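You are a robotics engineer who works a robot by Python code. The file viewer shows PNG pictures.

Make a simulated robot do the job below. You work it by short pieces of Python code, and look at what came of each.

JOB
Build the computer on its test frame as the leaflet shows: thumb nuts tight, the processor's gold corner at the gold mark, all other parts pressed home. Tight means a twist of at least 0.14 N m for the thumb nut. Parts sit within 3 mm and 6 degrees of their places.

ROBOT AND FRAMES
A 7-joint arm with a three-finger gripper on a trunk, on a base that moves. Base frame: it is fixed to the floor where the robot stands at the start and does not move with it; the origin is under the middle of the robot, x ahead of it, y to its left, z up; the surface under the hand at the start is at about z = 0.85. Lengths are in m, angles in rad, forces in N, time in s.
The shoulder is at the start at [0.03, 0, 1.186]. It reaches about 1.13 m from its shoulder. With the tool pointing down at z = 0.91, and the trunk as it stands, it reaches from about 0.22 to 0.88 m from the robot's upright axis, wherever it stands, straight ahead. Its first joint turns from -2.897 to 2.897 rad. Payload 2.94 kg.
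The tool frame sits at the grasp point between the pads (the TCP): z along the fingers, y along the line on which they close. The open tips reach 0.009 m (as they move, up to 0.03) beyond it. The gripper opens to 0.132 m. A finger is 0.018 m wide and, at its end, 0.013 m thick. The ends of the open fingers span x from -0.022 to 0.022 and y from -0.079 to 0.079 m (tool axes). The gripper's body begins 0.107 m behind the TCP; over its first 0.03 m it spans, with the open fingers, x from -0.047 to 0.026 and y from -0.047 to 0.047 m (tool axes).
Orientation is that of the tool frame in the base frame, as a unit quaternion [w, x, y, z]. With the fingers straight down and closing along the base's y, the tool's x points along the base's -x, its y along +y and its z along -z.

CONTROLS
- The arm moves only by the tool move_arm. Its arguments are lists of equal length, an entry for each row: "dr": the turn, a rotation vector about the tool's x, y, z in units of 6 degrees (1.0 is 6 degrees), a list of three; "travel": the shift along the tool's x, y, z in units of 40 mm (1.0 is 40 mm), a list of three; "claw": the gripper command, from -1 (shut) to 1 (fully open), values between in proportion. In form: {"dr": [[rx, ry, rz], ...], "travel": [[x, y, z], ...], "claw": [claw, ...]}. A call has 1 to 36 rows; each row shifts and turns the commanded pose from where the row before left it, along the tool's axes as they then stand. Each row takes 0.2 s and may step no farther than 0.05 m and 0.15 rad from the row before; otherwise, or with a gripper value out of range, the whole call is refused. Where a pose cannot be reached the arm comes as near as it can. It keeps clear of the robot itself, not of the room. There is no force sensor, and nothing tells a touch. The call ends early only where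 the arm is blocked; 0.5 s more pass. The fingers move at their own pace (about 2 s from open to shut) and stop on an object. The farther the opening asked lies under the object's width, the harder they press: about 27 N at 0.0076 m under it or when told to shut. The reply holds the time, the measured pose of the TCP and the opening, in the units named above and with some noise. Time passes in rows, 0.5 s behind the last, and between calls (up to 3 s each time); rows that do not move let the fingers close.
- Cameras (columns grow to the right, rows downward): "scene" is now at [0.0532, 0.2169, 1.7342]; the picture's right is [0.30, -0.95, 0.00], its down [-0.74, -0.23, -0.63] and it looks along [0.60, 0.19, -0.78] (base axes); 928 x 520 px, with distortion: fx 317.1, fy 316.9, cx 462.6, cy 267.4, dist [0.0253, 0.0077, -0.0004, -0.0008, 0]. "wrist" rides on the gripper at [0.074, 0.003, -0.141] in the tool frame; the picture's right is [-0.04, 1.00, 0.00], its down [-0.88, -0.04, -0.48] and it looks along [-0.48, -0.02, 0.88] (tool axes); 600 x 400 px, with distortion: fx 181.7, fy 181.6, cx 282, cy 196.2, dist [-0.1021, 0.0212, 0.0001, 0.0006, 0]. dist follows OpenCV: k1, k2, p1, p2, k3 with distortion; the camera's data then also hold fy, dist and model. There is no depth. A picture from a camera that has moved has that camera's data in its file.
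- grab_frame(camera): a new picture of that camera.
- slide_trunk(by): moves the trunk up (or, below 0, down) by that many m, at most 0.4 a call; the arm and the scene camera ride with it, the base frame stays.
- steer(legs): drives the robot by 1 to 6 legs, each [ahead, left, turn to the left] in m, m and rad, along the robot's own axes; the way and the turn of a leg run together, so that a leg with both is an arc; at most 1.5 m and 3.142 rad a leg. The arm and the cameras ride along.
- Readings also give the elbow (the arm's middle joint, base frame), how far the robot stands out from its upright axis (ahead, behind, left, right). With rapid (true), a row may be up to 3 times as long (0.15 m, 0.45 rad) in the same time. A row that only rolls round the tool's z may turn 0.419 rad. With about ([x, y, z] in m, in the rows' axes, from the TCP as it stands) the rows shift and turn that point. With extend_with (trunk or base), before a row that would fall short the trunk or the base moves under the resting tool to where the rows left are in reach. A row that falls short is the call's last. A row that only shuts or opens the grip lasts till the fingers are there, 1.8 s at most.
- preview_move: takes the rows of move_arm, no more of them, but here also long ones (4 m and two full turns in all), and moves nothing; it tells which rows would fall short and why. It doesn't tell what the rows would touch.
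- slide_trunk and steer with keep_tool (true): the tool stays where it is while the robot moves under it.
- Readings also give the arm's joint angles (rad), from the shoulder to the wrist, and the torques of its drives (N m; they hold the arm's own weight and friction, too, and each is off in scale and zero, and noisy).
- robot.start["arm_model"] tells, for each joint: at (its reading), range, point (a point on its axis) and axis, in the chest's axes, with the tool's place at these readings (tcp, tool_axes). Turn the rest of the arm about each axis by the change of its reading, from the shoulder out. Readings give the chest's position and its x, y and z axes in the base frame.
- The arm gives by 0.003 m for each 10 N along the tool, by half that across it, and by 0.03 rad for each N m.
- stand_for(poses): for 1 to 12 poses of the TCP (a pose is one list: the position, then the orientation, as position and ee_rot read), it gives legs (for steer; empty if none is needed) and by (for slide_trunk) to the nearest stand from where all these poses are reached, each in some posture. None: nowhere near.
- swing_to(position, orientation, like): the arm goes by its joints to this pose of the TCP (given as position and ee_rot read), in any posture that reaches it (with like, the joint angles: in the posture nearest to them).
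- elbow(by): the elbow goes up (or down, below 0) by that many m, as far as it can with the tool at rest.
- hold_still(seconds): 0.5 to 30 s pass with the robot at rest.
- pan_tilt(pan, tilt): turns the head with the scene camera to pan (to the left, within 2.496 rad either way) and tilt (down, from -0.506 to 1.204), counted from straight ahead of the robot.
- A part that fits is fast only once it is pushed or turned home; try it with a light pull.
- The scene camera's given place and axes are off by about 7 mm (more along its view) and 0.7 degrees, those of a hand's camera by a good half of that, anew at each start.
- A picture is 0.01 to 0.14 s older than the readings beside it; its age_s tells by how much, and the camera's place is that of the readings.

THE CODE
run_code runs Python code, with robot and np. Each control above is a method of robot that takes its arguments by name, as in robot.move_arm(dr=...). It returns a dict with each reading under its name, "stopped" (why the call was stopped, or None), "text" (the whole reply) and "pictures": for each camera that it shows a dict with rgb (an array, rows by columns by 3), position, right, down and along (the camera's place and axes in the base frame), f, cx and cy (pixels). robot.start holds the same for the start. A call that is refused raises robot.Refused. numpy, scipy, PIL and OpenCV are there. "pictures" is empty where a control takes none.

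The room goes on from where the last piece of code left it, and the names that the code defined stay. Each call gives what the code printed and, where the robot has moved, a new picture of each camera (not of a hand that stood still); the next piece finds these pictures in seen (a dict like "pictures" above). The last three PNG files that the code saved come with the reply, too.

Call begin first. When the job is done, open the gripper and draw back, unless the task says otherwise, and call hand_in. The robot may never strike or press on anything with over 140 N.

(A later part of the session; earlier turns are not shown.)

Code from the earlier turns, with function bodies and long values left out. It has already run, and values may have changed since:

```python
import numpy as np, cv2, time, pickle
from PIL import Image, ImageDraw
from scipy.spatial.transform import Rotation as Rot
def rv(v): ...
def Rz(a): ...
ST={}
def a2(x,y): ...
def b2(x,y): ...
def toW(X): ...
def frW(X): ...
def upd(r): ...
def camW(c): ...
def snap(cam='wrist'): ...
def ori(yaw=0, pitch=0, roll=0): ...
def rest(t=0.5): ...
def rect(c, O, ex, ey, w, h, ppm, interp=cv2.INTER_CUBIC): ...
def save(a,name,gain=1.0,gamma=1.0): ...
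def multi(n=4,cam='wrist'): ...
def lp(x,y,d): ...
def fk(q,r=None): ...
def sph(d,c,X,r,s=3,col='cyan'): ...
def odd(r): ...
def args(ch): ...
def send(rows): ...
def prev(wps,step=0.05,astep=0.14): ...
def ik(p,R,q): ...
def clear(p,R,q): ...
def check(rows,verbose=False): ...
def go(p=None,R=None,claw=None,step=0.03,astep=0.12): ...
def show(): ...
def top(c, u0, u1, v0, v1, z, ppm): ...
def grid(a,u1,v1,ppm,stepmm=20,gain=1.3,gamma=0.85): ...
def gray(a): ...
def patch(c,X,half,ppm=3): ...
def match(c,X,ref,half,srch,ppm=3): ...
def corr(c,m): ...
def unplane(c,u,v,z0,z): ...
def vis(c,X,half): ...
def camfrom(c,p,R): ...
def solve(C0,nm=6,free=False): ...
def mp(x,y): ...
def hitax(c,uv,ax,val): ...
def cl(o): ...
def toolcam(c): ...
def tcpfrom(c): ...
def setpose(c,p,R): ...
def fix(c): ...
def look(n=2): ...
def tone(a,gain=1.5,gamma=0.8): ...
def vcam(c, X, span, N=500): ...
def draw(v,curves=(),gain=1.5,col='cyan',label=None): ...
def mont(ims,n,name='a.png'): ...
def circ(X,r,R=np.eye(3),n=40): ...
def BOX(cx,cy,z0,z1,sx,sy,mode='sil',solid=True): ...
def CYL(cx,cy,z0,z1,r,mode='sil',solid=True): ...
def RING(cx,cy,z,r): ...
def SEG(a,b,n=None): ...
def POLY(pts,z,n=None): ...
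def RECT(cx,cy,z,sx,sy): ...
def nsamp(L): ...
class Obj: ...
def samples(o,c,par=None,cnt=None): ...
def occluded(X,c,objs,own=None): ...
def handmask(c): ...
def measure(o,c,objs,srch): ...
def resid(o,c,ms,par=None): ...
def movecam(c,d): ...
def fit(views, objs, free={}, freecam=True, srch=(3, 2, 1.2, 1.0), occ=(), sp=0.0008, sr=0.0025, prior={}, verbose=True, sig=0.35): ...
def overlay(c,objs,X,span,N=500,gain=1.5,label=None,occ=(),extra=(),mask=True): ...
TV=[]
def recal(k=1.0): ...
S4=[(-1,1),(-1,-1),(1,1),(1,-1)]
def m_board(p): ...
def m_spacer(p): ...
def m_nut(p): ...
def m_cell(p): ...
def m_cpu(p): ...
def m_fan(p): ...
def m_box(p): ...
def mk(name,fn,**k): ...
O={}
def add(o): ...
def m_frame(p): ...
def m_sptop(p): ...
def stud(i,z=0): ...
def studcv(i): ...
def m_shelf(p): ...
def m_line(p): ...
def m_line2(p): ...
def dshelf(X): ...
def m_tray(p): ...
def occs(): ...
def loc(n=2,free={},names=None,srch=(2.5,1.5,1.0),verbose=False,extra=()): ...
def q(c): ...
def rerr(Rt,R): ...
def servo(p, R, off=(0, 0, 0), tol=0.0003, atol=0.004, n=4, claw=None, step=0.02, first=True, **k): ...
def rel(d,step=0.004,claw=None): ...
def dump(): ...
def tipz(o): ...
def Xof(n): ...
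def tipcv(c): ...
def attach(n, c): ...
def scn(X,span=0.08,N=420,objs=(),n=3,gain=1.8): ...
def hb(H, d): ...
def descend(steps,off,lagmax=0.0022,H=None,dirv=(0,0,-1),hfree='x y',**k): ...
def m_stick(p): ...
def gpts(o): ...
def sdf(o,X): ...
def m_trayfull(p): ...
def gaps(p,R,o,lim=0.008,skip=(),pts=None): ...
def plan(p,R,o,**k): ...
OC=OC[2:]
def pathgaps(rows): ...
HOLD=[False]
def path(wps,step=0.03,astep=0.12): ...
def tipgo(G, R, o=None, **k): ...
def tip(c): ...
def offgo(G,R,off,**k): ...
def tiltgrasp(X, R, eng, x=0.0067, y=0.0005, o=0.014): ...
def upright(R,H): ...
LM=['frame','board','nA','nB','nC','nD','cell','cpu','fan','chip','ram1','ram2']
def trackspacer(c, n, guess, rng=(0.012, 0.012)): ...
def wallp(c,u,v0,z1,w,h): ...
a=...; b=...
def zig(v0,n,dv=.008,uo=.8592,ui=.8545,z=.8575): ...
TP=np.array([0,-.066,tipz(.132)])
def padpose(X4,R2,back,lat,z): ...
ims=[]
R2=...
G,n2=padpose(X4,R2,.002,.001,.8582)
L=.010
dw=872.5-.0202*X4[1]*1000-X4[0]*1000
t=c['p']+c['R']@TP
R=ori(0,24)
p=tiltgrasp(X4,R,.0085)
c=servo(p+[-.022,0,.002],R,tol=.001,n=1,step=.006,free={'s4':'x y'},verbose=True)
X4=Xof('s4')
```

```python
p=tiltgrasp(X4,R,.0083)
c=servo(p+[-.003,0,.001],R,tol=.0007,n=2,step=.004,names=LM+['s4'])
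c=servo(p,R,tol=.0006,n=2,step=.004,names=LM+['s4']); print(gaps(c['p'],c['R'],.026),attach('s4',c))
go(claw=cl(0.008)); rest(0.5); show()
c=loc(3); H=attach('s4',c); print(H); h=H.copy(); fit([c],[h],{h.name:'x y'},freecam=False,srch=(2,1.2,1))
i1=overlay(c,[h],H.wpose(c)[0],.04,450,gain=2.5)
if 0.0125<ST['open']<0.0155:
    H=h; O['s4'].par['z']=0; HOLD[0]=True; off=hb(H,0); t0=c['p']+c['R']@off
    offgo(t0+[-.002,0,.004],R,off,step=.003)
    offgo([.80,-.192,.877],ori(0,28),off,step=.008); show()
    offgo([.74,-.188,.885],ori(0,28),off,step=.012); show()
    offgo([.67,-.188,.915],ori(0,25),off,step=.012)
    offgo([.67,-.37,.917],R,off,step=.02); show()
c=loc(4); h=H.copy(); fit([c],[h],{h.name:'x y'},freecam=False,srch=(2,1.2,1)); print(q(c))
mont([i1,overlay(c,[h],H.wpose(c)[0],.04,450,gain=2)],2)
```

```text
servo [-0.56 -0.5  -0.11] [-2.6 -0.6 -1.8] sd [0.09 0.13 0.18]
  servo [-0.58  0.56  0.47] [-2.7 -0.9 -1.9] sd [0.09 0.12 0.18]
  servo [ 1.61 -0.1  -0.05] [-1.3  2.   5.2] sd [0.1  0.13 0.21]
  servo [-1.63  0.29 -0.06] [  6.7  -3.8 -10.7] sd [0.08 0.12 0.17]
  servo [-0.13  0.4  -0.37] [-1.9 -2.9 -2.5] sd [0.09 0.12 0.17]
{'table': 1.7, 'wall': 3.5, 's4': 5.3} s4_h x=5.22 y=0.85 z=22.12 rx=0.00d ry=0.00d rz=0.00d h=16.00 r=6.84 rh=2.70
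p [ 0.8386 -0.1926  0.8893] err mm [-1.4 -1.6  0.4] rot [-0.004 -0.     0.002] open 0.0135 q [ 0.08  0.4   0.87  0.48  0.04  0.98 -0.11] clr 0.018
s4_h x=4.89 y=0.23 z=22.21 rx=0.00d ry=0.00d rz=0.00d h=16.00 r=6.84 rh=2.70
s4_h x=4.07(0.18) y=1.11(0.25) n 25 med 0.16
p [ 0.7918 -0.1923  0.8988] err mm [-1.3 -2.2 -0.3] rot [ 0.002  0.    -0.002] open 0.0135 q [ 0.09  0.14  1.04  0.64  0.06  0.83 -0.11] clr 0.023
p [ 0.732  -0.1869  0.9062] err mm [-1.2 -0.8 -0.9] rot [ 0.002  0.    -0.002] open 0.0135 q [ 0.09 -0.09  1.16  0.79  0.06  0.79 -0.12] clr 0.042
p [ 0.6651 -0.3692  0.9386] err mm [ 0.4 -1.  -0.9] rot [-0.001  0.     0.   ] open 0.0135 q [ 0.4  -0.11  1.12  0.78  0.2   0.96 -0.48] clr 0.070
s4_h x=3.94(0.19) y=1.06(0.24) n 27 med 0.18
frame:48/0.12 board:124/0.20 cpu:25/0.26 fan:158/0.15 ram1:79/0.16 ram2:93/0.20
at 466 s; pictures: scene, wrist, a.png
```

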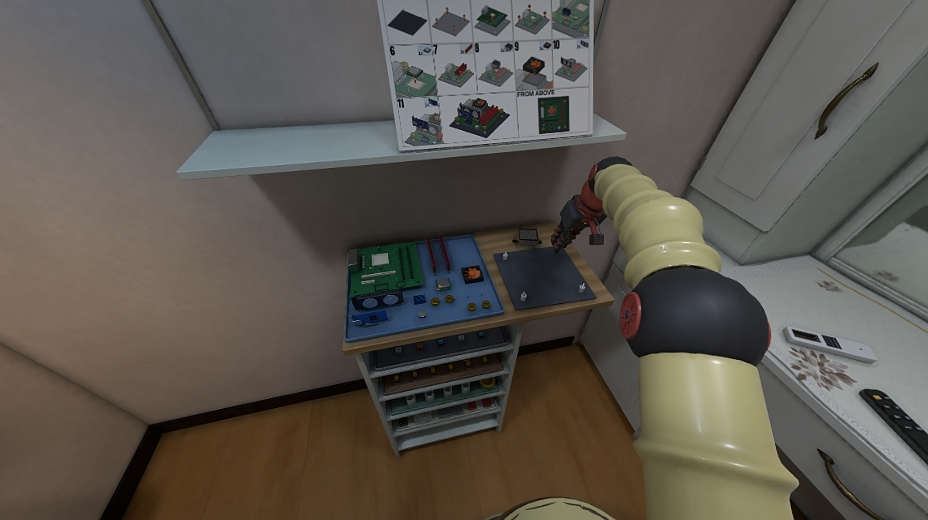

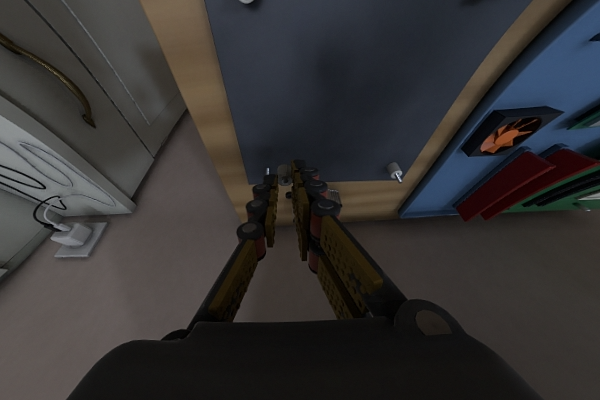

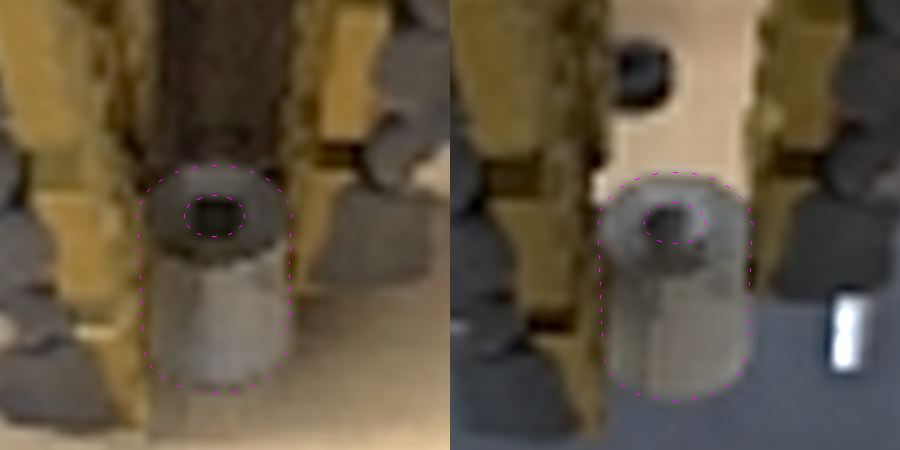

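```python
H=h; H.par['x']+=.0002; S=stud(3,.0308); R=upright(ori(0,24),H)
offgo(S+[0,0,.009],R,hb(H,.016),step=.012)
c=servo(S+[0,0,0.003],R,off=hb(H,.016),step=0.004,tol=.0005,n=3); print(q(c)); show()
i1=overlay(c,[H],S,.05,450,extra=studcv(3),gain=2)
c,ok=descend([.002]*4+[.004]*2,hb(H,.016),H=H)
if ok: c,ok=descend([.008,.006,.002,.0015,.0015,.0015],hb(H,.016),H=H,lagmax=0.002)
mont([i1,overlay(c,[H],S-[0,0,.015],.05,450,extra=studcv(3),gain=2)],2)
```

```text
servo [ 0.59 -0.58  1.04] [-0.3  6.1  6.4] sd [0.29 0.16 0.27]
  servo [-0.45 -0.84  0.19] [-0.7  3.8  6. ] sd [0.29 0.15 0.27]
  servo [ 0.66  0.29 -0.39] [-0.2  5.8  7. ] sd [0.29 0.15 0.27]
  servo [ 0.55  0.2  -0.07] [-0.4  4.3  6.7] sd [0.29 0.15 0.27]
frame:47/0.12 board:22/0.17 fan:82/0.23 ram1:33/0.14 ram2:53/0.14
p [ 0.704  -0.3926  0.9299] err mm [-0.1 -2.8  0.1] rot [-0.001 -0.005 -0.004] open 0.0135 q [ 0.41  0.05  1.04  0.69  0.2   0.98 -0.49] clr 0.039
[ 708.85 -391.4   888.96] lag 0.27 dtau [-0.5  0.4  0.4] o 0.0135 [-0.17  0.02]
[ 709.1  -391.04  888.7 ] lag 2.01 dtau [1.9 2.2 1.5] o 0.0135 [-0.18  0.03]
[ 709.42 -391.18  888.58] lag 3.89 dtau [2.9 4.  3.7] o 0.0135 [-0.12  0.11]
at 471 s; pictures: scene, wrist, a.png
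```

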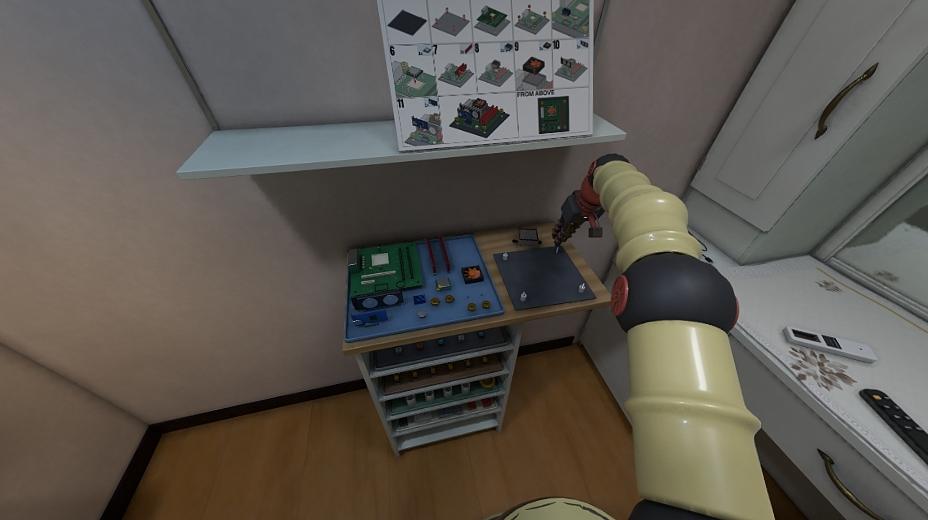

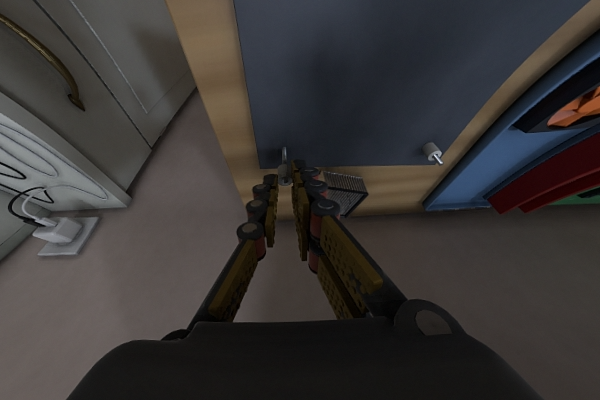

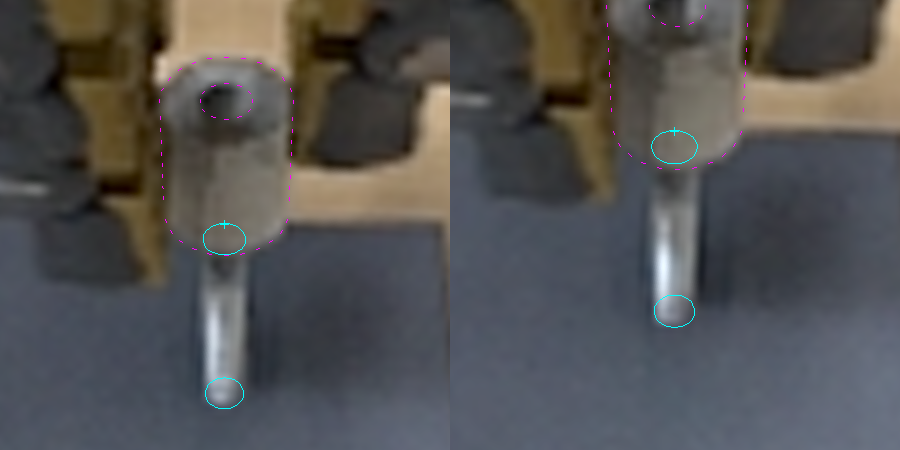

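```python
c=servo(S+[-.0011,0.0001,0.003],R,off=hb(H,.016),step=0.004,tol=.0004,n=3)
c,ok=descend([.002]*4+[.004]*2,hb(H,.016),H=H)
if ok: c,ok=descend([.008,.006,.002,.0015,.0015,.0015],hb(H,.016),H=H,lagmax=0.002)
mont([overlay(c,[H],S-[0,0,.015],.05,450,extra=studcv(3),gain=2)],1)
```

```text
servo [-0.69 -0.4   0.16] [-1.8 -2.6 -1.8] sd [0.29 0.15 0.27]
  servo [-0.02  0.    0.16] [-1.5 -1.3 -2.1] sd [0.28 0.15 0.27]
[ 707.85 -390.57  889.52] lag 1.05 dtau [0.6 0.7 0.2] o 0.0135 [-0.12  0.04]
[ 707.7  -390.46  887.22] lag 0.76 dtau [-0.4  0.   0.6] o 0.0135 [-0.12  0.03]
[ 708.03 -390.25  884.91] lag 0.45 dtau [-0.8 -0.2  0.2] o 0.0135 [-0.15  0.01]
[ 707.46 -390.57  883.85] lag 1.39 dtau [-0.9  0.5  0.1] o 0.0135 [-0.11  0.06]
[ 708.06 -390.98  879.24] lag 0.78 dtau [-0.3 -0.3  0.2] o 0.0135 [-0.14 -0.  ]
[ 707.51 -391.11  875.3 ] lag 0.84 dtau [-1.   0.5 -0.1] o 0.0135 [-0.16  0.01]
[ 707.39 -390.39  867.82] lag 0.52 dtau [ 1.8 -0.4 -0.6] o 0.0135 [-0.08  0.07]
[ 707.74 -390.69  861.04] lag -0.26 dtau [ 0.4 -0.7 -0.1] o 0.0135 [-0.24  0.14]
[ 706.86 -391.    859.25] lag -0.05 dtau [ 1.9 -0.2  0.3] o 0.0135 [-0.35 -0.13]
[ 706.95 -391.32  859.2 ] lag 1.39 dtau [3.8 2.2 1.1] o 0.0135 [-0.43 -0.13]
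[ 707.05 -391.34  859.16] lag 2.86 dtau [4.1 2.4 2. ] o 0.0135 [-0.49 -0.14]
at 479 s; pictures: scene, wrist, a.png
```

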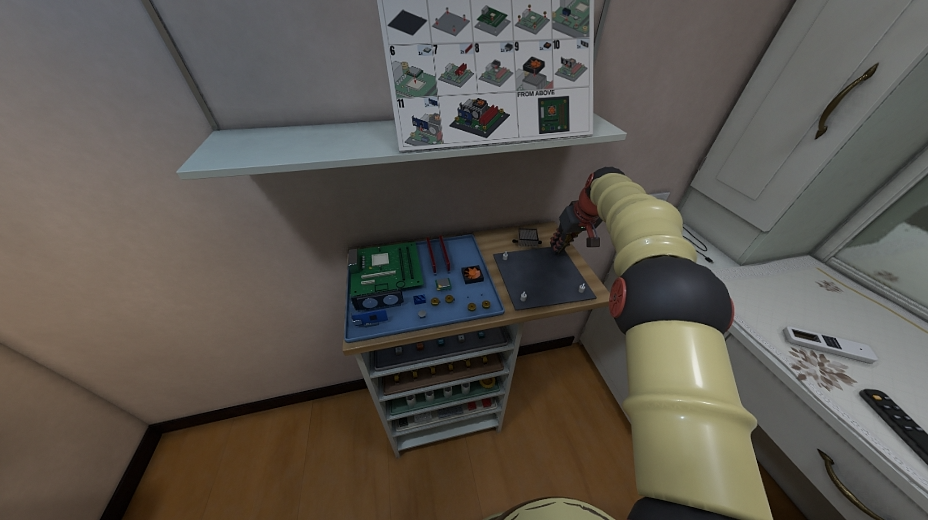

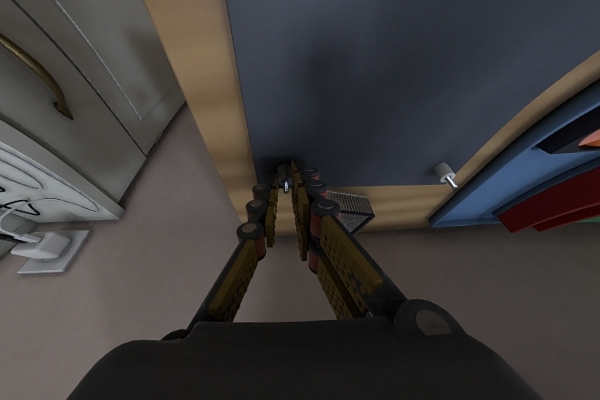

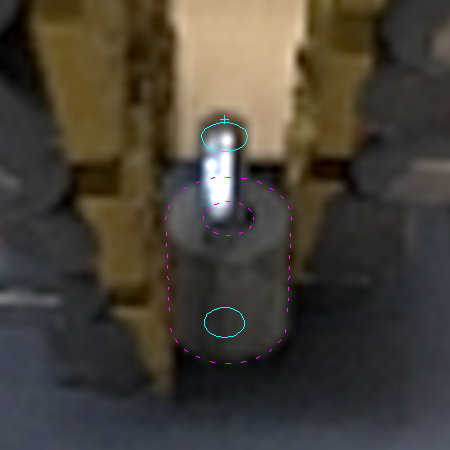

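```python
rel([0,0,0.002]); go(claw=cl(0.024)); HOLD[0]=False; rel([0,0,0.03],step=0.004)
for n,i in(('s3',0),('s1',1),('s2',2),('s4',3)): O[n].par.update(zip('xyz',stud(i,.016))); O[n].par['h']=.016
def m_sp_on(p): return [CYL(0,0,-p['h'],0,p['r'],'sil'),CYL(0,0,0,.015,.0025,'none')]
open('lib20.py','w').write("def m_sp_on(p): return [CYL(0,0,-p['h'],0,p['r'],'sil'),CYL(0,0,0,.015,.0025,'none')]\n")
for n in('s1','s2','s3','s4'): O[n].fn=m_sp_on
tipgo([.64,-.37,.93],ori(0,20)); go(claw=1)
NV=[]
for p,o in [([0.66,-0.31,0.94],(0,20)),([0.57,-0.31,0.96],(0,0)),([0.58,-0.30,0.96],(60,5)),([0.58,-0.24,0.96],(-70,5)),([0.58,-0.15,0.97],(-90,0)),([0.58,-0.17,0.97],(0,5)),([0.66,-0.19,0.94],(0,25))]:
    go(p,ori(*o),astep=.14); rest(); NV.append(loc(2))
allv=NV+[TV[0],TV[1],TV[2],TV[3]][2:]
fr={n:'x y z' for n in('s1','s2','s3','s4')}; fr['frame']='x y z rz s'
fit(NV,[O[n] for n in LM+['s1','s2','s3','s4']],fr,srch=(2,1.2,1),occ=OC+[O['hs']],sp=.0006,sr=.002)
for n,i in(('s3',0),('s1',1),('s2',2),('s4',3)): print(n,np.round((Xof(n)-stud(i,.016))*1000,2))
mont([overlay(NV[1],[O[n] for n in('frame','s1','s2','s3','s4')],[.63,-.307,.86],.3,600),overlay(NV[0],[O['hs']],[.78,-.32,.87],.14,600)],2)
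```

```text
frame x=628.33(0.17) y=-307.62(0.14) z=856.04(0.32) rz=-0.94(0.05)d s=224.56(0.40) n 384 med 0.07
s1 x=545.17(0.11) y=-387.65(0.26) z=873.09(0.42) n 189 med 0.18
s2 x=712.08(0.28) y=-226.31(0.13) z=873.47(0.34) n 178 med 0.12
s3 x=547.33(0.08) y=-224.50(0.12) z=873.03(0.34) n 207 med 0.19
s4 x=709.42(0.26) y=-391.56(0.22) z=873.49(0.34) n 211 med 0.13
s3 [-0.36 -0.22  0.99]
s1 [0.17 0.61 1.05]
s2 [0.42 0.67 1.43]
s4 [ 0.45 -0.61  1.45]
at 504 s; pictures: scene, wrist, a.png
```

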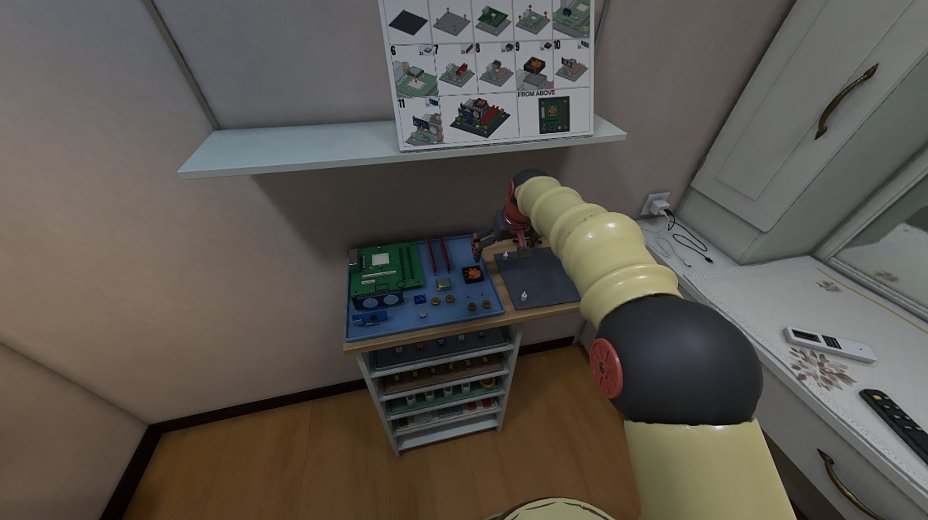

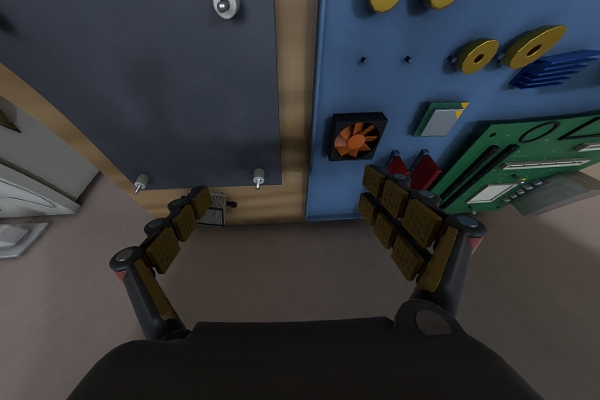

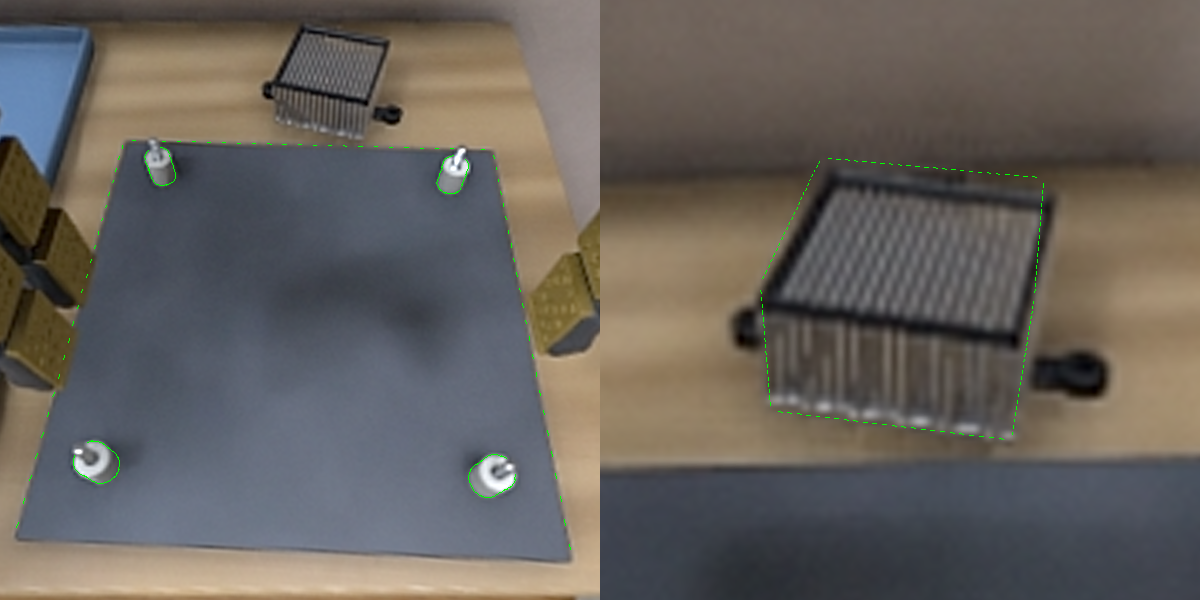

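```python
O['frame'].par.update(x=.62825,y=-.30755,z=.8566,s=.224); LM+=['s1','s2','s3','s4']; dump()
GV=[]
for p,o in [([0.58,0.10,0.975],(0,5)),([0.58,0.15,0.975],(-90,0)),([0.57,0.14,0.975],(-150,0)),([0.55,0.15,0.965],(0,15)),([0.50,0.15,0.95],(0,35))]:
    go(p,ori(*o),astep=.14); rest(); GV.append(loc(3))
def front(c,u,v1,v0,z1,z0,ppm):
    a=rect(c,[u-.022*(v1-.15),v1,z1],np.array([.022,-1,0]),[0,0,-1],v1-v0,z1-z0,ppm); return np.asarray(grid(a,z1,v1,ppm,10,1.8))
a=front(GV[4],.5405,.23,.07,.92,.84,7); b=front(GV[3],.590,.23,.07,.92,.84,7)
Image.fromarray(np.vstack([a,b])).save('a.png')
mont([draw(vcam(GV[1],[.57,.15,.88],.19,600),gain=2),draw(vcam(GV[2],[.57,.15,.88],.19,600),gain=2)],2,'b.png')
```

```text
Traceback (most recent call last):
  File "code78", line 5, in <module>
    go(p,ori(*o),astep=.14); rest(); GV.append(loc(3))
    ~~^^^^^^^^^^^^^^^^^^^^^
RuntimeError: wrist joints [-0.4462  0.0363  0.9175  0.737   0.0006  1.4491  3.0576] at row 7
at 510 s; pictures: scene, wrist
```

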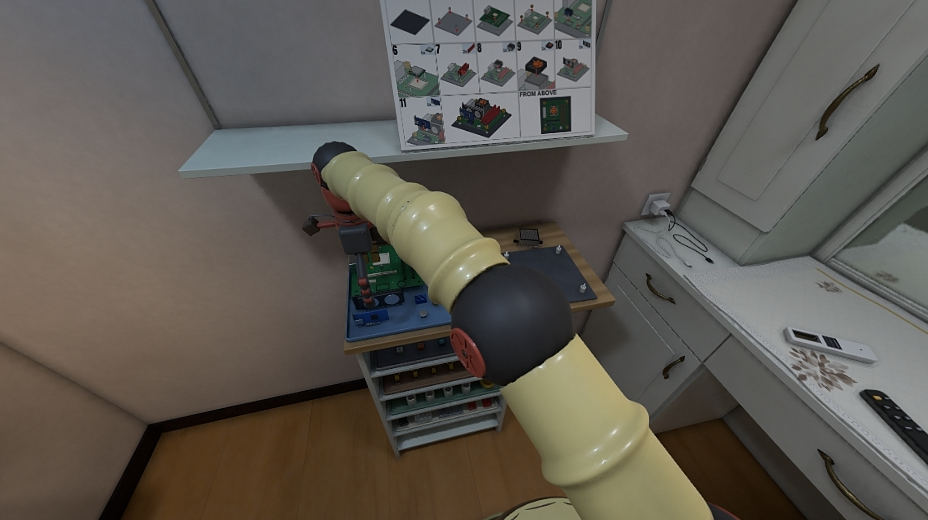

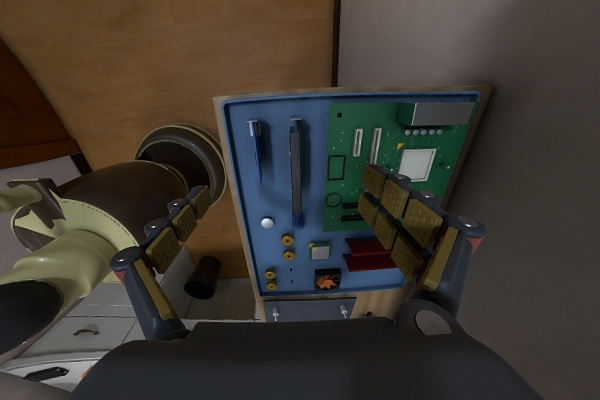

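```python
for p,o in [([0.57,0.14,0.975],(0,0)),([0.57,0.14,0.975],(90,0)),([0.58,0.14,0.975],(172,0)),([0.57,0.14,0.975],(90,0)),([0.55,0.15,0.965],(0,15)),([0.50,0.15,0.95],(0,35))]:
    go(p,ori(*o),astep=.14); rest(); GV.append(loc(3))
def front(c,u,v1,v0,z1,z0,ppm):
    a=rect(c,[u-.022*(v1-.15),v1,z1],np.array([.022,-1,0]),[0,0,-1],v1-v0,z1-z0,ppm); return np.asarray(grid(a,z1,v1,ppm,10,1.8))
a=front(GV[-1],.5405,.23,.07,.92,.84,7); b=front(GV[-2],.590,.23,.07,.92,.84,7)
Image.fromarray(np.vstack([a,b])).save('a.png')
mont([draw(vcam(GV[1],[.57,.15,.88],.19,600),gain=2),draw(vcam(GV[4],[.57,.15,.88],.19,600),gain=2)],2,'b.png')
```

```text
at 528 s; pictures: scene, wrist, a.png, b.png
```

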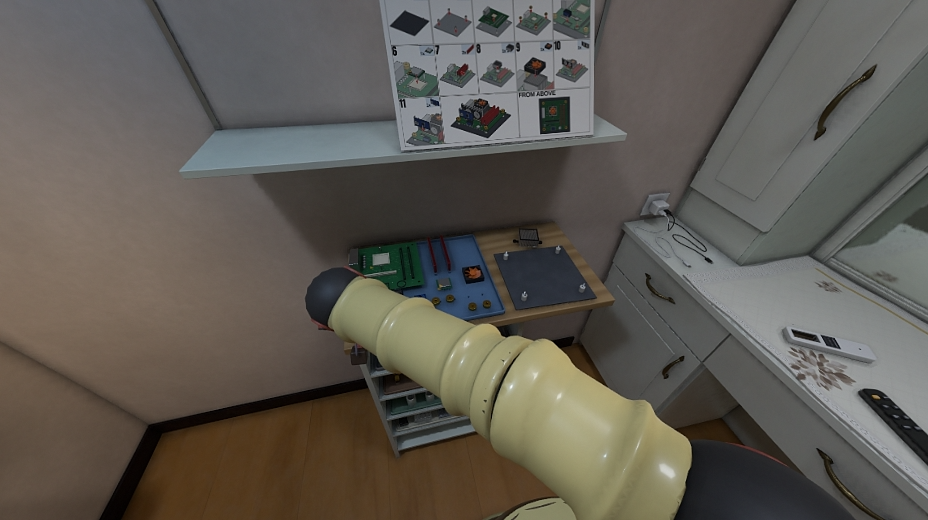

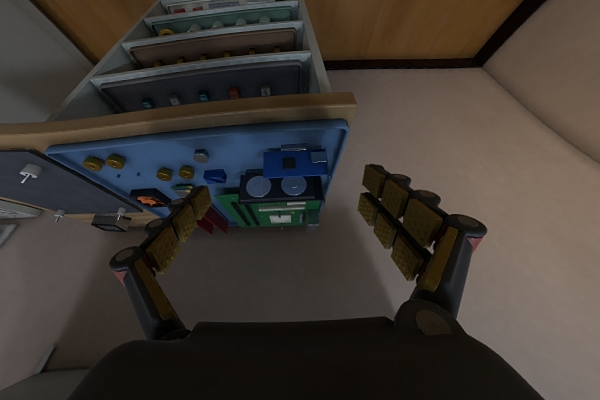

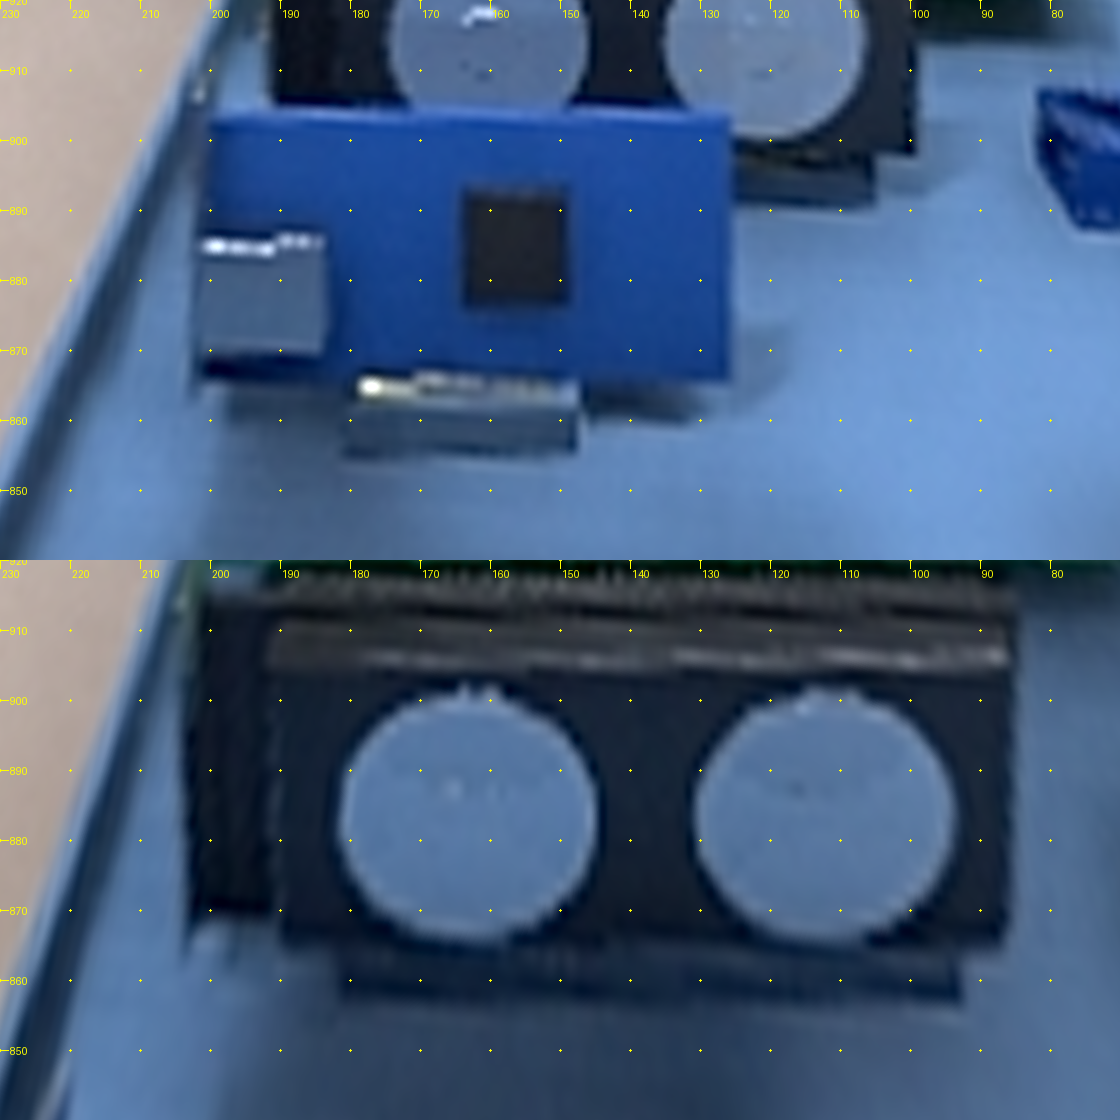

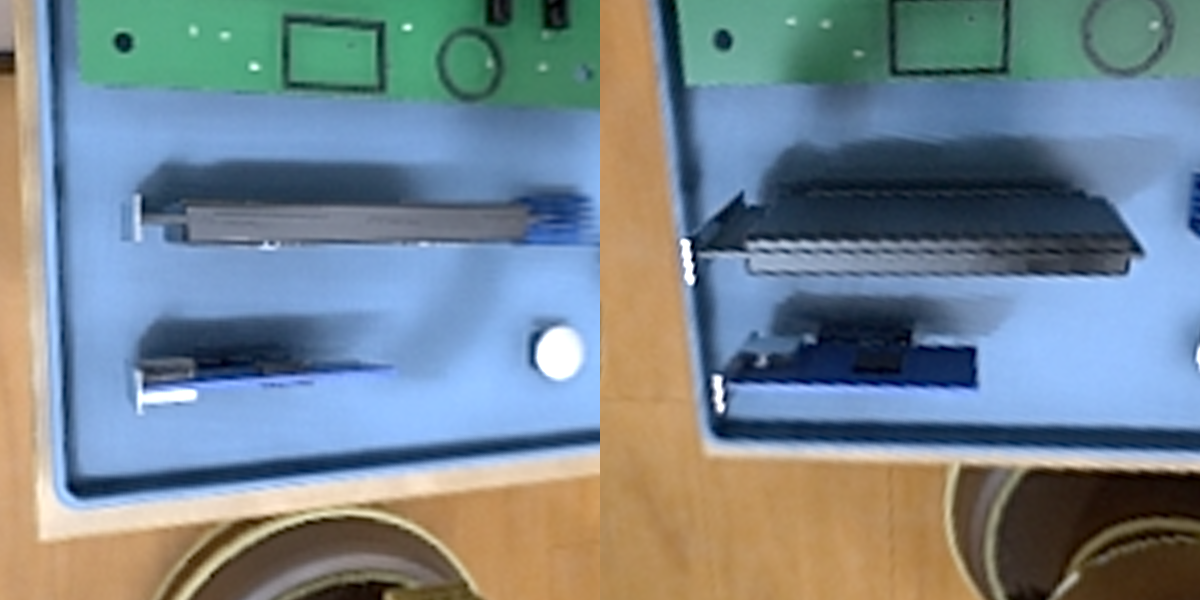

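```python
for o in OC:
    if o.name=='gpu': o.par.update(x=.598,y=.144,z=.910,h=.057,sx=.016,sy=.122,rz=.022)
    if o.name=='nic': o.par.update(x=.545,y=.164,z=.906,h=.053,sx=.013,sy=.078,rz=.022)
B=O['board']
def m_board2(p): return m_board(p)+[CYL(x,.063,0,.011,.0034,'none') for x in(.008,.019,.030,.041,.052)]
open('lib20.py','a').write("def m_board2(p): return m_board(p)+[CYL(x,.063,0,.011,.0034,'none') for x in(.008,.019,.030,.041,.052)]\ndef bpt(x,y,z):\n    t,R=O['board'].pose(); return t+R@np.array([x,y,z])\n")
B.fn=m_board2
def bpt(x,y,z):
    t,R=O['board'].pose(); return t+R@np.array([x,y,z])
R=ori(1.2,26); G=bpt(.016,.0836-.0005,.016); off=np.array([0,0,tipz(.034)])
plan(G-R@off,R,.034); plan(G-R@off+[0,0,.028],R,.023,skip=['board'])
tipgo([.62,.2,.945],ori(1.2,28),.036); show()
c=servo(G+[-.035,0,.035],R,off=off,tol=.001,n=1,step=.012,free={'board':'x y rz'},verbose=True); show(); G=bpt(.016,.0836-.0005,.016)
c=servo(G+[-.008,0,.012],R,off=off,tol=.0008,n=2,step=.006)
c=servo(G,R,off=off,tol=.0007,n=2,step=.004); show(); print(q(c),gaps(c['p'],c['R'],.036))
mont([overlay(c,[B],G,.1,500,gain=2,extra=tipcv(c)),scn(G,.12,500)],2)
```

```text
gaps {'board': 1.1} shelf 0.020 q [-0.5   0.27  1.01  0.43 -0.23  1.04  0.55]
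gaps {} shelf 0.005 q [-0.5   0.27  0.97  0.41 -0.23  1.08  0.54]
p [0.6042 0.1992 0.9732] err mm [-2.  -2.6 -0.4] rot [-0.001 -0.003  0.001] open 0.0352 q [-0.61 -0.2   1.15  0.82 -0.32  0.98  0.7 ] clr 0.110
board x=731.39(0.15) y=123.37(0.17) rz=1.12(0.07)d n 611 med 0.15
  servo [ 0.79 -1.6   0.07] [3.5 0.3 0.3] sd [0.23 0.23 0.18]
board x=731.50(0.15) y=123.57(0.17) rz=1.08(0.07)d n 611 med 0.15
  servo [-0.8  -0.82 -0.61] [3.5 0.3 1.4] sd [0.23 0.22 0.18]
p [0.6979 0.2062 0.9519] err mm [-0.8 -0.3 -1.3] rot [-0.003 -0.004 -0.001] open 0.0357 q [-0.53  0.13  1.    0.59 -0.25  1.03  0.58] clr 0.033
  servo [-0.76  1.06 -0.53] [-4.6  0.1  1.2] sd [0.09 0.06 0.14]
  servo [ 0.25 -0.38 -0.26] [-4.2  0.4  1.6] sd [0.08 0.06 0.14]
  servo [-1.06  0.21 -0.12] [-4.  -1.7  1.7] sd [0.07 0.06 0.12]
  servo [ 0.3  -0.23  0.33] [-4.3 -0.6  1.7] sd [0.07 0.06 0.12]
p [0.7324 0.2057 0.9165] err mm [ 0.3 -1.2 -0.4] rot [ 0.006 -0.002 -0.   ] open 0.0357 q [-0.5   0.24  0.96  0.54 -0.24  1.    0.56] clr 0.020
board:619/0.18 ram1:96/0.21 ram2:50/0.08 {'board': 0.6}
at 537 s; pictures: scene, wrist, a.png
```

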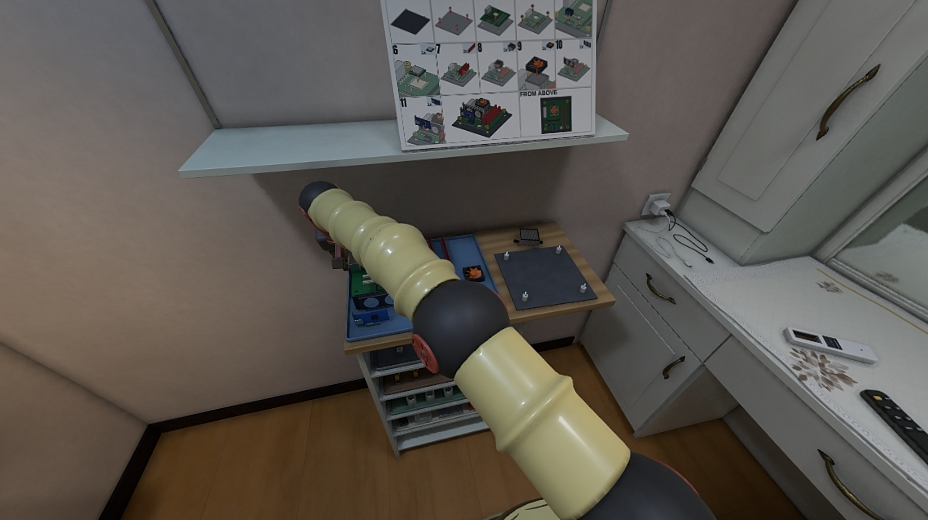

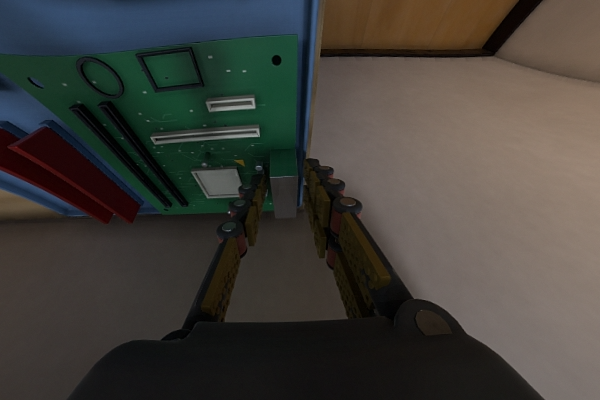

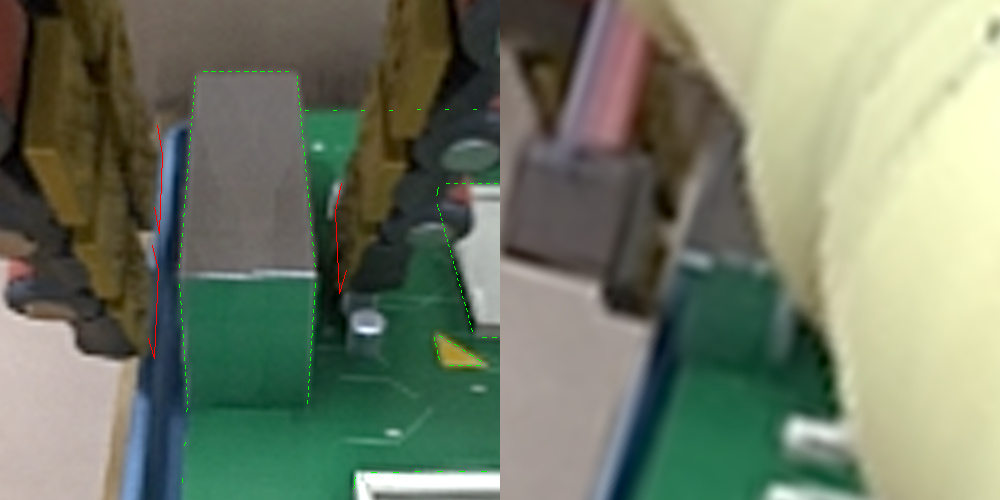

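```python
go(claw=cl(.026)); go(claw=-1); rest(.5); show(); HOLD[0]=True
c=loc(3); print(q(c)); H=attach('board',c); print(H)
LM.remove('board'); Bhome=B.copy(); B.par['z']=0
rel([0,0,.006],step=.002); rest(.5)
c=loc(3,extra=[H],free={H.name:'x y z rx ry rz'},verbose=True); t,Rb=H.wpose(c); print(t,np.degrees(Rot.from_matrix(Rb).as_rotvec())); show(); print(q(c))
mont([overlay(c,[H],t+[-.02,.02,0],.26,700,gain=2)],1)
```

```text
p [0.7325 0.206  0.9166] err mm [ 0.4 -0.8 -0.3] rot [ 0.004 -0.002 -0.003] open 0.0226 q [-0.5   0.25  0.95  0.54 -0.24  1.    0.56] clr 0.020
board:581/0.17 ram1:96/0.20 ram2:52/0.09
board_h x=20.98 y=-83.06 z=38.03 rx=0.00d ry=0.00d rz=0.00d s=189.97 t=1.60 d=82.03 rh=2.80 iox=22.06 ioy=83.59 ioh=33.83 iosx=67.45 iosy=22.34 skx=30.15 sky=14.01 skh=4.80 sks=46.54 ax=-33.75 ay=20.06 slh=6.13 slw=7.19 al=90.95 bx=-57.82 by=48.55 bl=34.04 r1y=-45.07 r2y=-68.16 rx_=0.19 rah=5.53 rl=135.99 rw=7.26 cx=-81.81 cy=15.03 ch=2.43 csx=22.90 csy=34.83 ex=-81.80 ey=-35.02 eh=1.32 er=12.56 pd=41.06 ph=14.41 pr=2.39 tx=-0.87 ty=45.46 ts=9.45
board_h x=20.97(0.03) y=-83.03(0.08) z=38.05(0.10) rx=-0.09(0.07)d ry=0.01(0.06)d rz=-0.04(0.03)d n 581 med 0.14
[0.7322 0.1233 0.8789] [-0.1501 -0.1527  1.1642]
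p [0.7325 0.2057 0.9224] err mm [ 0.5 -1.1 -0.5] rot [ 0.003 -0.008 -0.003] open 0.0226 q [-0.5   0.24  0.95  0.54 -0.24  1.    0.56] clr 0.017
ram1:96/0.16 ram2:53/0.12 board_h:581/0.14
at 541 s; pictures: scene, wrist, a.png
```

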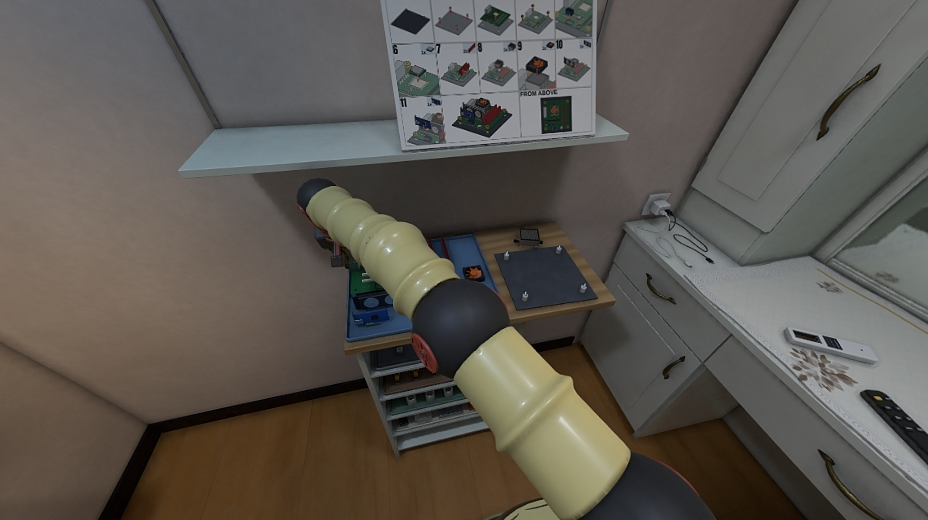

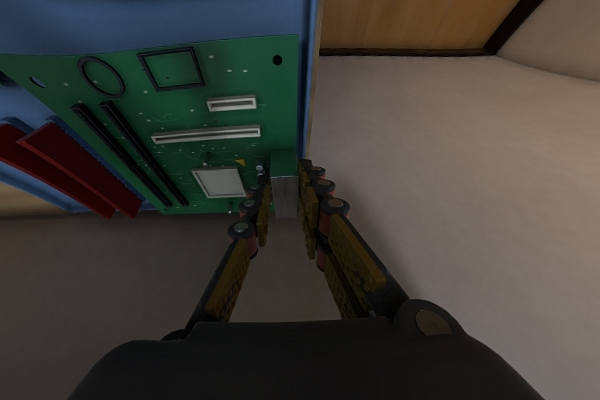

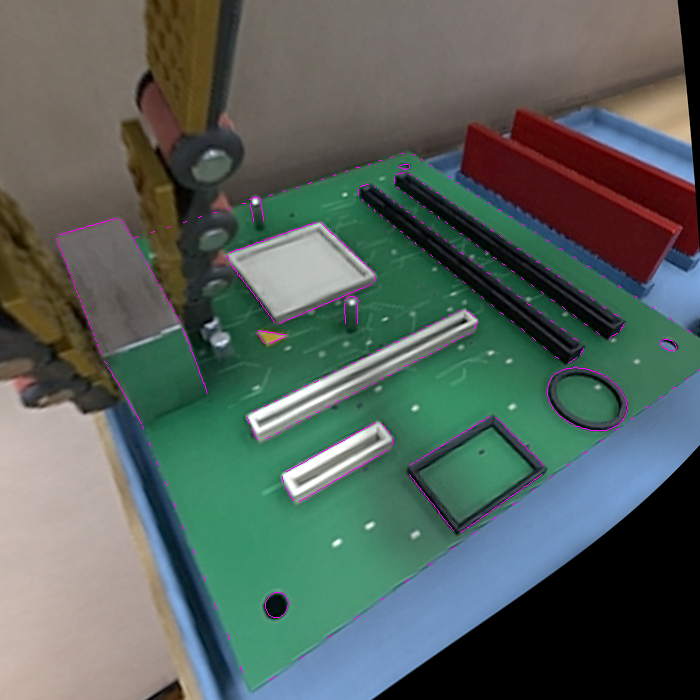

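```python
def Rfor(H,Rw): return Rw@H.pose()[1].T
open('lib20.py','a').write("def Rfor(H,Rw): return Rw@H.pose()[1].T\n")
off=hb(H,0); R=Rfor(H,Rz(np.radians(1.1)))
offgo([.728,.123,.885],R,off,step=.004); offgo([.714,.123,.903],R,off,step=.006); show()
offgo([.714,-.025,.903],R,off,step=.012); show()
Rf=O['frame'].pose()[1]; R=Rfor(H,Rf); Fc=Xof('frame')
offgo([.66,-.10,.908],R,off,step=.012); offgo([Fc[0],Fc[1],.905],R,off,step=.015); rest(.5); show()
c=loc(4,extra=[H],free={H.name:'x y z rx ry rz'},verbose=True); t,Rb=H.wpose(c); print(t,np.degrees(Rot.from_matrix(Rb).as_rotvec())); print(q(c),c['sd']*1000)
mont([overlay(c,[H]+[O[n] for n in LM],t+[-.02,.08,0],.4,800,gain=2)],1)
```

```text
p [0.7142 0.2049 0.9474] err mm [-0.3 -1.   0.3] rot [ 0.002 -0.004 -0.003] open 0.0226 q [-0.52  0.18  0.95  0.58 -0.24  1.03  0.57] clr 0.021
p [0.7142 0.0562 0.9473] err mm [-0.3 -1.7  0.2] rot [-0.003 -0.003 -0.002] open 0.0226 q [-0.3  -0.04  1.08  0.73 -0.15  0.94  0.34] clr 0.023
p [ 0.6322 -0.2275  0.9518] err mm [ 0.5 -2.8  2.7] rot [-0.    -0.004  0.004] open 0.0226 q [ 0.18 -0.39  1.23  1.    0.1   0.86 -0.22] clr 0.099
board_h x=21.02(0.04) y=-82.92(0.07) z=38.06(0.10) rx=-0.14(0.07)d ry=0.10(0.06)d rz=0.00(0.04)d n 580 med 0.15
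[ 0.6287 -0.3103  0.9073] [-0.2823 -0.1522 -0.5603]
frame:18/0.17 nA:55/0.32 nB:56/0.22 nC:55/0.32 nD:56/0.45 cpu:122/0.35 fan:160/0.15 chip:49/0.19 ram1:94/0.08 ram2:88/0.17 s1:11/0.09 s3:5/0.11 board_h:580/0.15 [0.0931 0.1125 0.1491 0.7241 0.7868 0.3078]
at 552 s; pictures: scene, wrist, a.png
```

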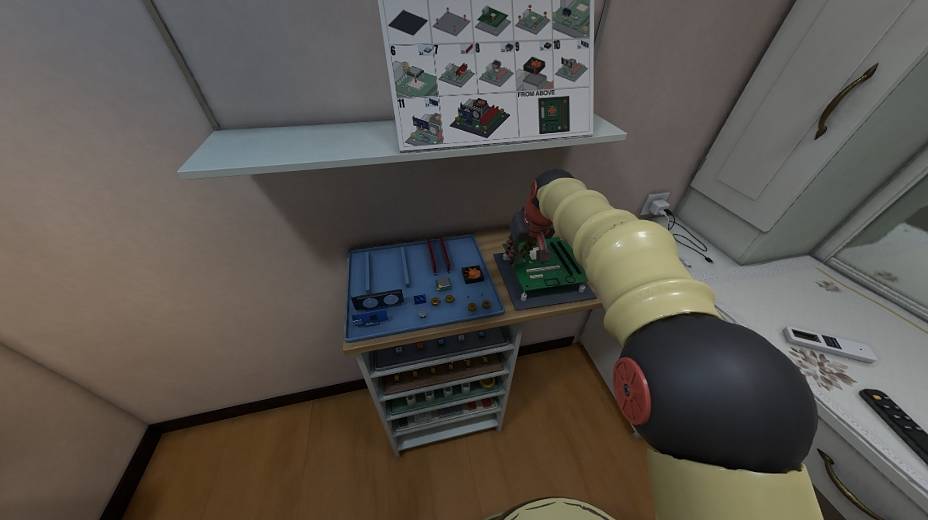

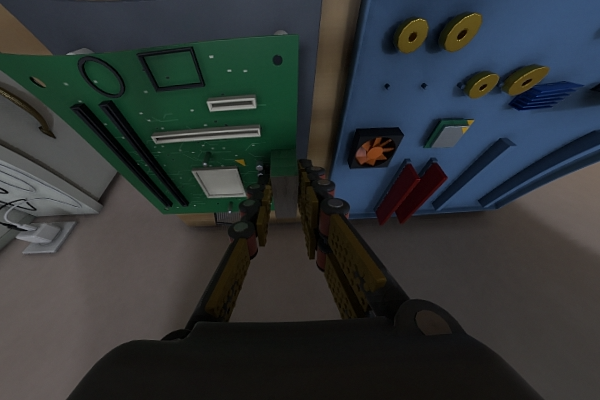

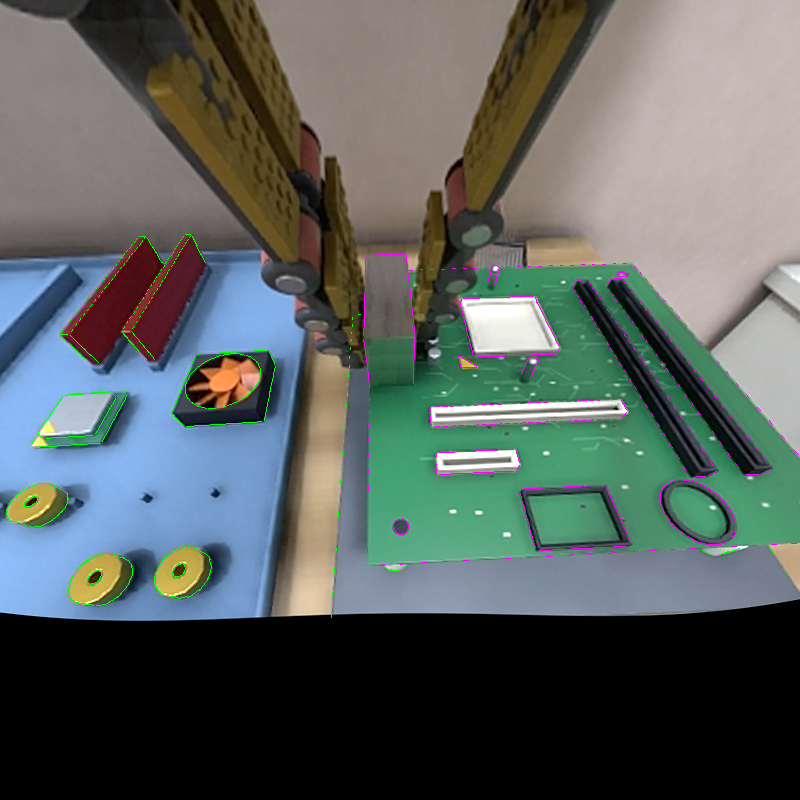

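```python
src=r'''
def align(H,tw,Rw,pts,tol=.0005,ztol=.0008,n=10,gain=.7,first=True,rmin=.0025,verbose=True,step=.004,**k):
    # bring held part H to world pose (tw,Rw); pts: check points in the part's frame
    off=hb(H,0); R=Rfor(H,Rw); pts=np.array(pts,float)
    if first: offgo(tw,R,off,step=step)
    for i in range(n+1):
        c=loc(**k); t,Rb=H.wpose(c); E=(tw+pts@Rw.T)-(t+pts@Rb.T); a=rerr(Rw,Rb); e=E.mean(0)
        if verbose: print('  align',np.round(e*1000,2),np.round(a*1000,1),'max xy %.2f z %.2f'%(np.linalg.norm(E[:,:2],axis=1).max()*1000,abs(E[:,2]).max()*1000))
        if (np.linalg.norm(E[:,:2],axis=1).max()<tol and abs(E[:,2]).max()<ztol) or i==n: break
        if np.linalg.norm(e)>0.008: raise RuntimeError('align error too large')
        a=np.where(abs(a)<rmin,0,a)*gain; g=1 if np.linalg.norm(e)>.0015 else gain
        o2=off+H.pose()[1]@pts.mean(0); R2=rv(a)@ST['cR']; go(ST['cp']+ST['cR']@o2+g*e-R2@o2,R2)
    ST['bp']=ST['cp']-c['p']; ST['ba']=rerr(ST['cR'],c['R'])
    return c
'''
open('lib21.py','w').write(src); exec(src)
HP=[[a*.082,b*.082,0] for a,b in S4]
c=align(H,np.array([Fc[0],Fc[1],.897]),Rf,HP,tol=.001,ztol=.0015,n=3)
c=align(H,np.array([Fc[0],Fc[1],.8915]),Rf,HP,tol=.0005,ztol=.001,n=10)
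print(q(c))
ims=[overlay(c,[H],stud(i,.031),.03,350,gain=2,extra=studcv(i)) for i in(0,1,3)]
mont(ims,3)
```

```text
align [-0.28  2.65 -0.75] [ 3.2  1.9 -6.5] max xy 3.29 z 1.17
  align [ 0.1  -0.5   0.27] [ 5.3  1.8 -6.3] max xy 1.20 z 0.85
  align [ 1.05 -0.11 -0.56] [ 2.2 -0.   3. ] max xy 1.34 z 0.74
  align [-0.27  0.66 -0.2 ] [2.3 0.4 2.2] max xy 0.96 z 0.43
  align [ 0.14 -0.43  1.97] [ 0.2 -0.2  2.1] max xy 0.68 z 2.01
  align [ 0.34 -0.15 -0.15] [-1.1  0.4  2.3] max xy 0.63 z 0.27
  align [-0.81  0.44  0.17] [-1.3  0.1  2.2] max xy 1.17 z 0.29
  align [ 0.16 -0.27 -0.62] [-0.1  0.6  2.8] max xy 0.63 z 0.68
  align [-0.64 -0.42  0.73] [-6.4 -0.5 -7. ] max xy 1.57 z 1.30
  align [ 0.14  0.65 -1.52] [4.3 3.8 2.5] max xy 0.92 z 2.19
  align [-0.2  -0.15  0.23] [0.6 1.6 2.2] max xy 0.51 z 0.41
  align [ 0.02 -0.18  0.14] [0.3 2.3 2.4] max xy 0.43 z 0.35
frame:40/0.12 nA:55/0.30 nB:56/0.23 nC:55/0.41 nD:52/0.36 cpu:123/0.25 fan:158/0.11 chip:42/0.15 ram1:94/0.08 ram2:77/0.19 s1:9/0.59 s2:6/0.31 s3:10/0.41 s4:25/0.45
at 559 s; pictures: scene, wrist, a.png
```

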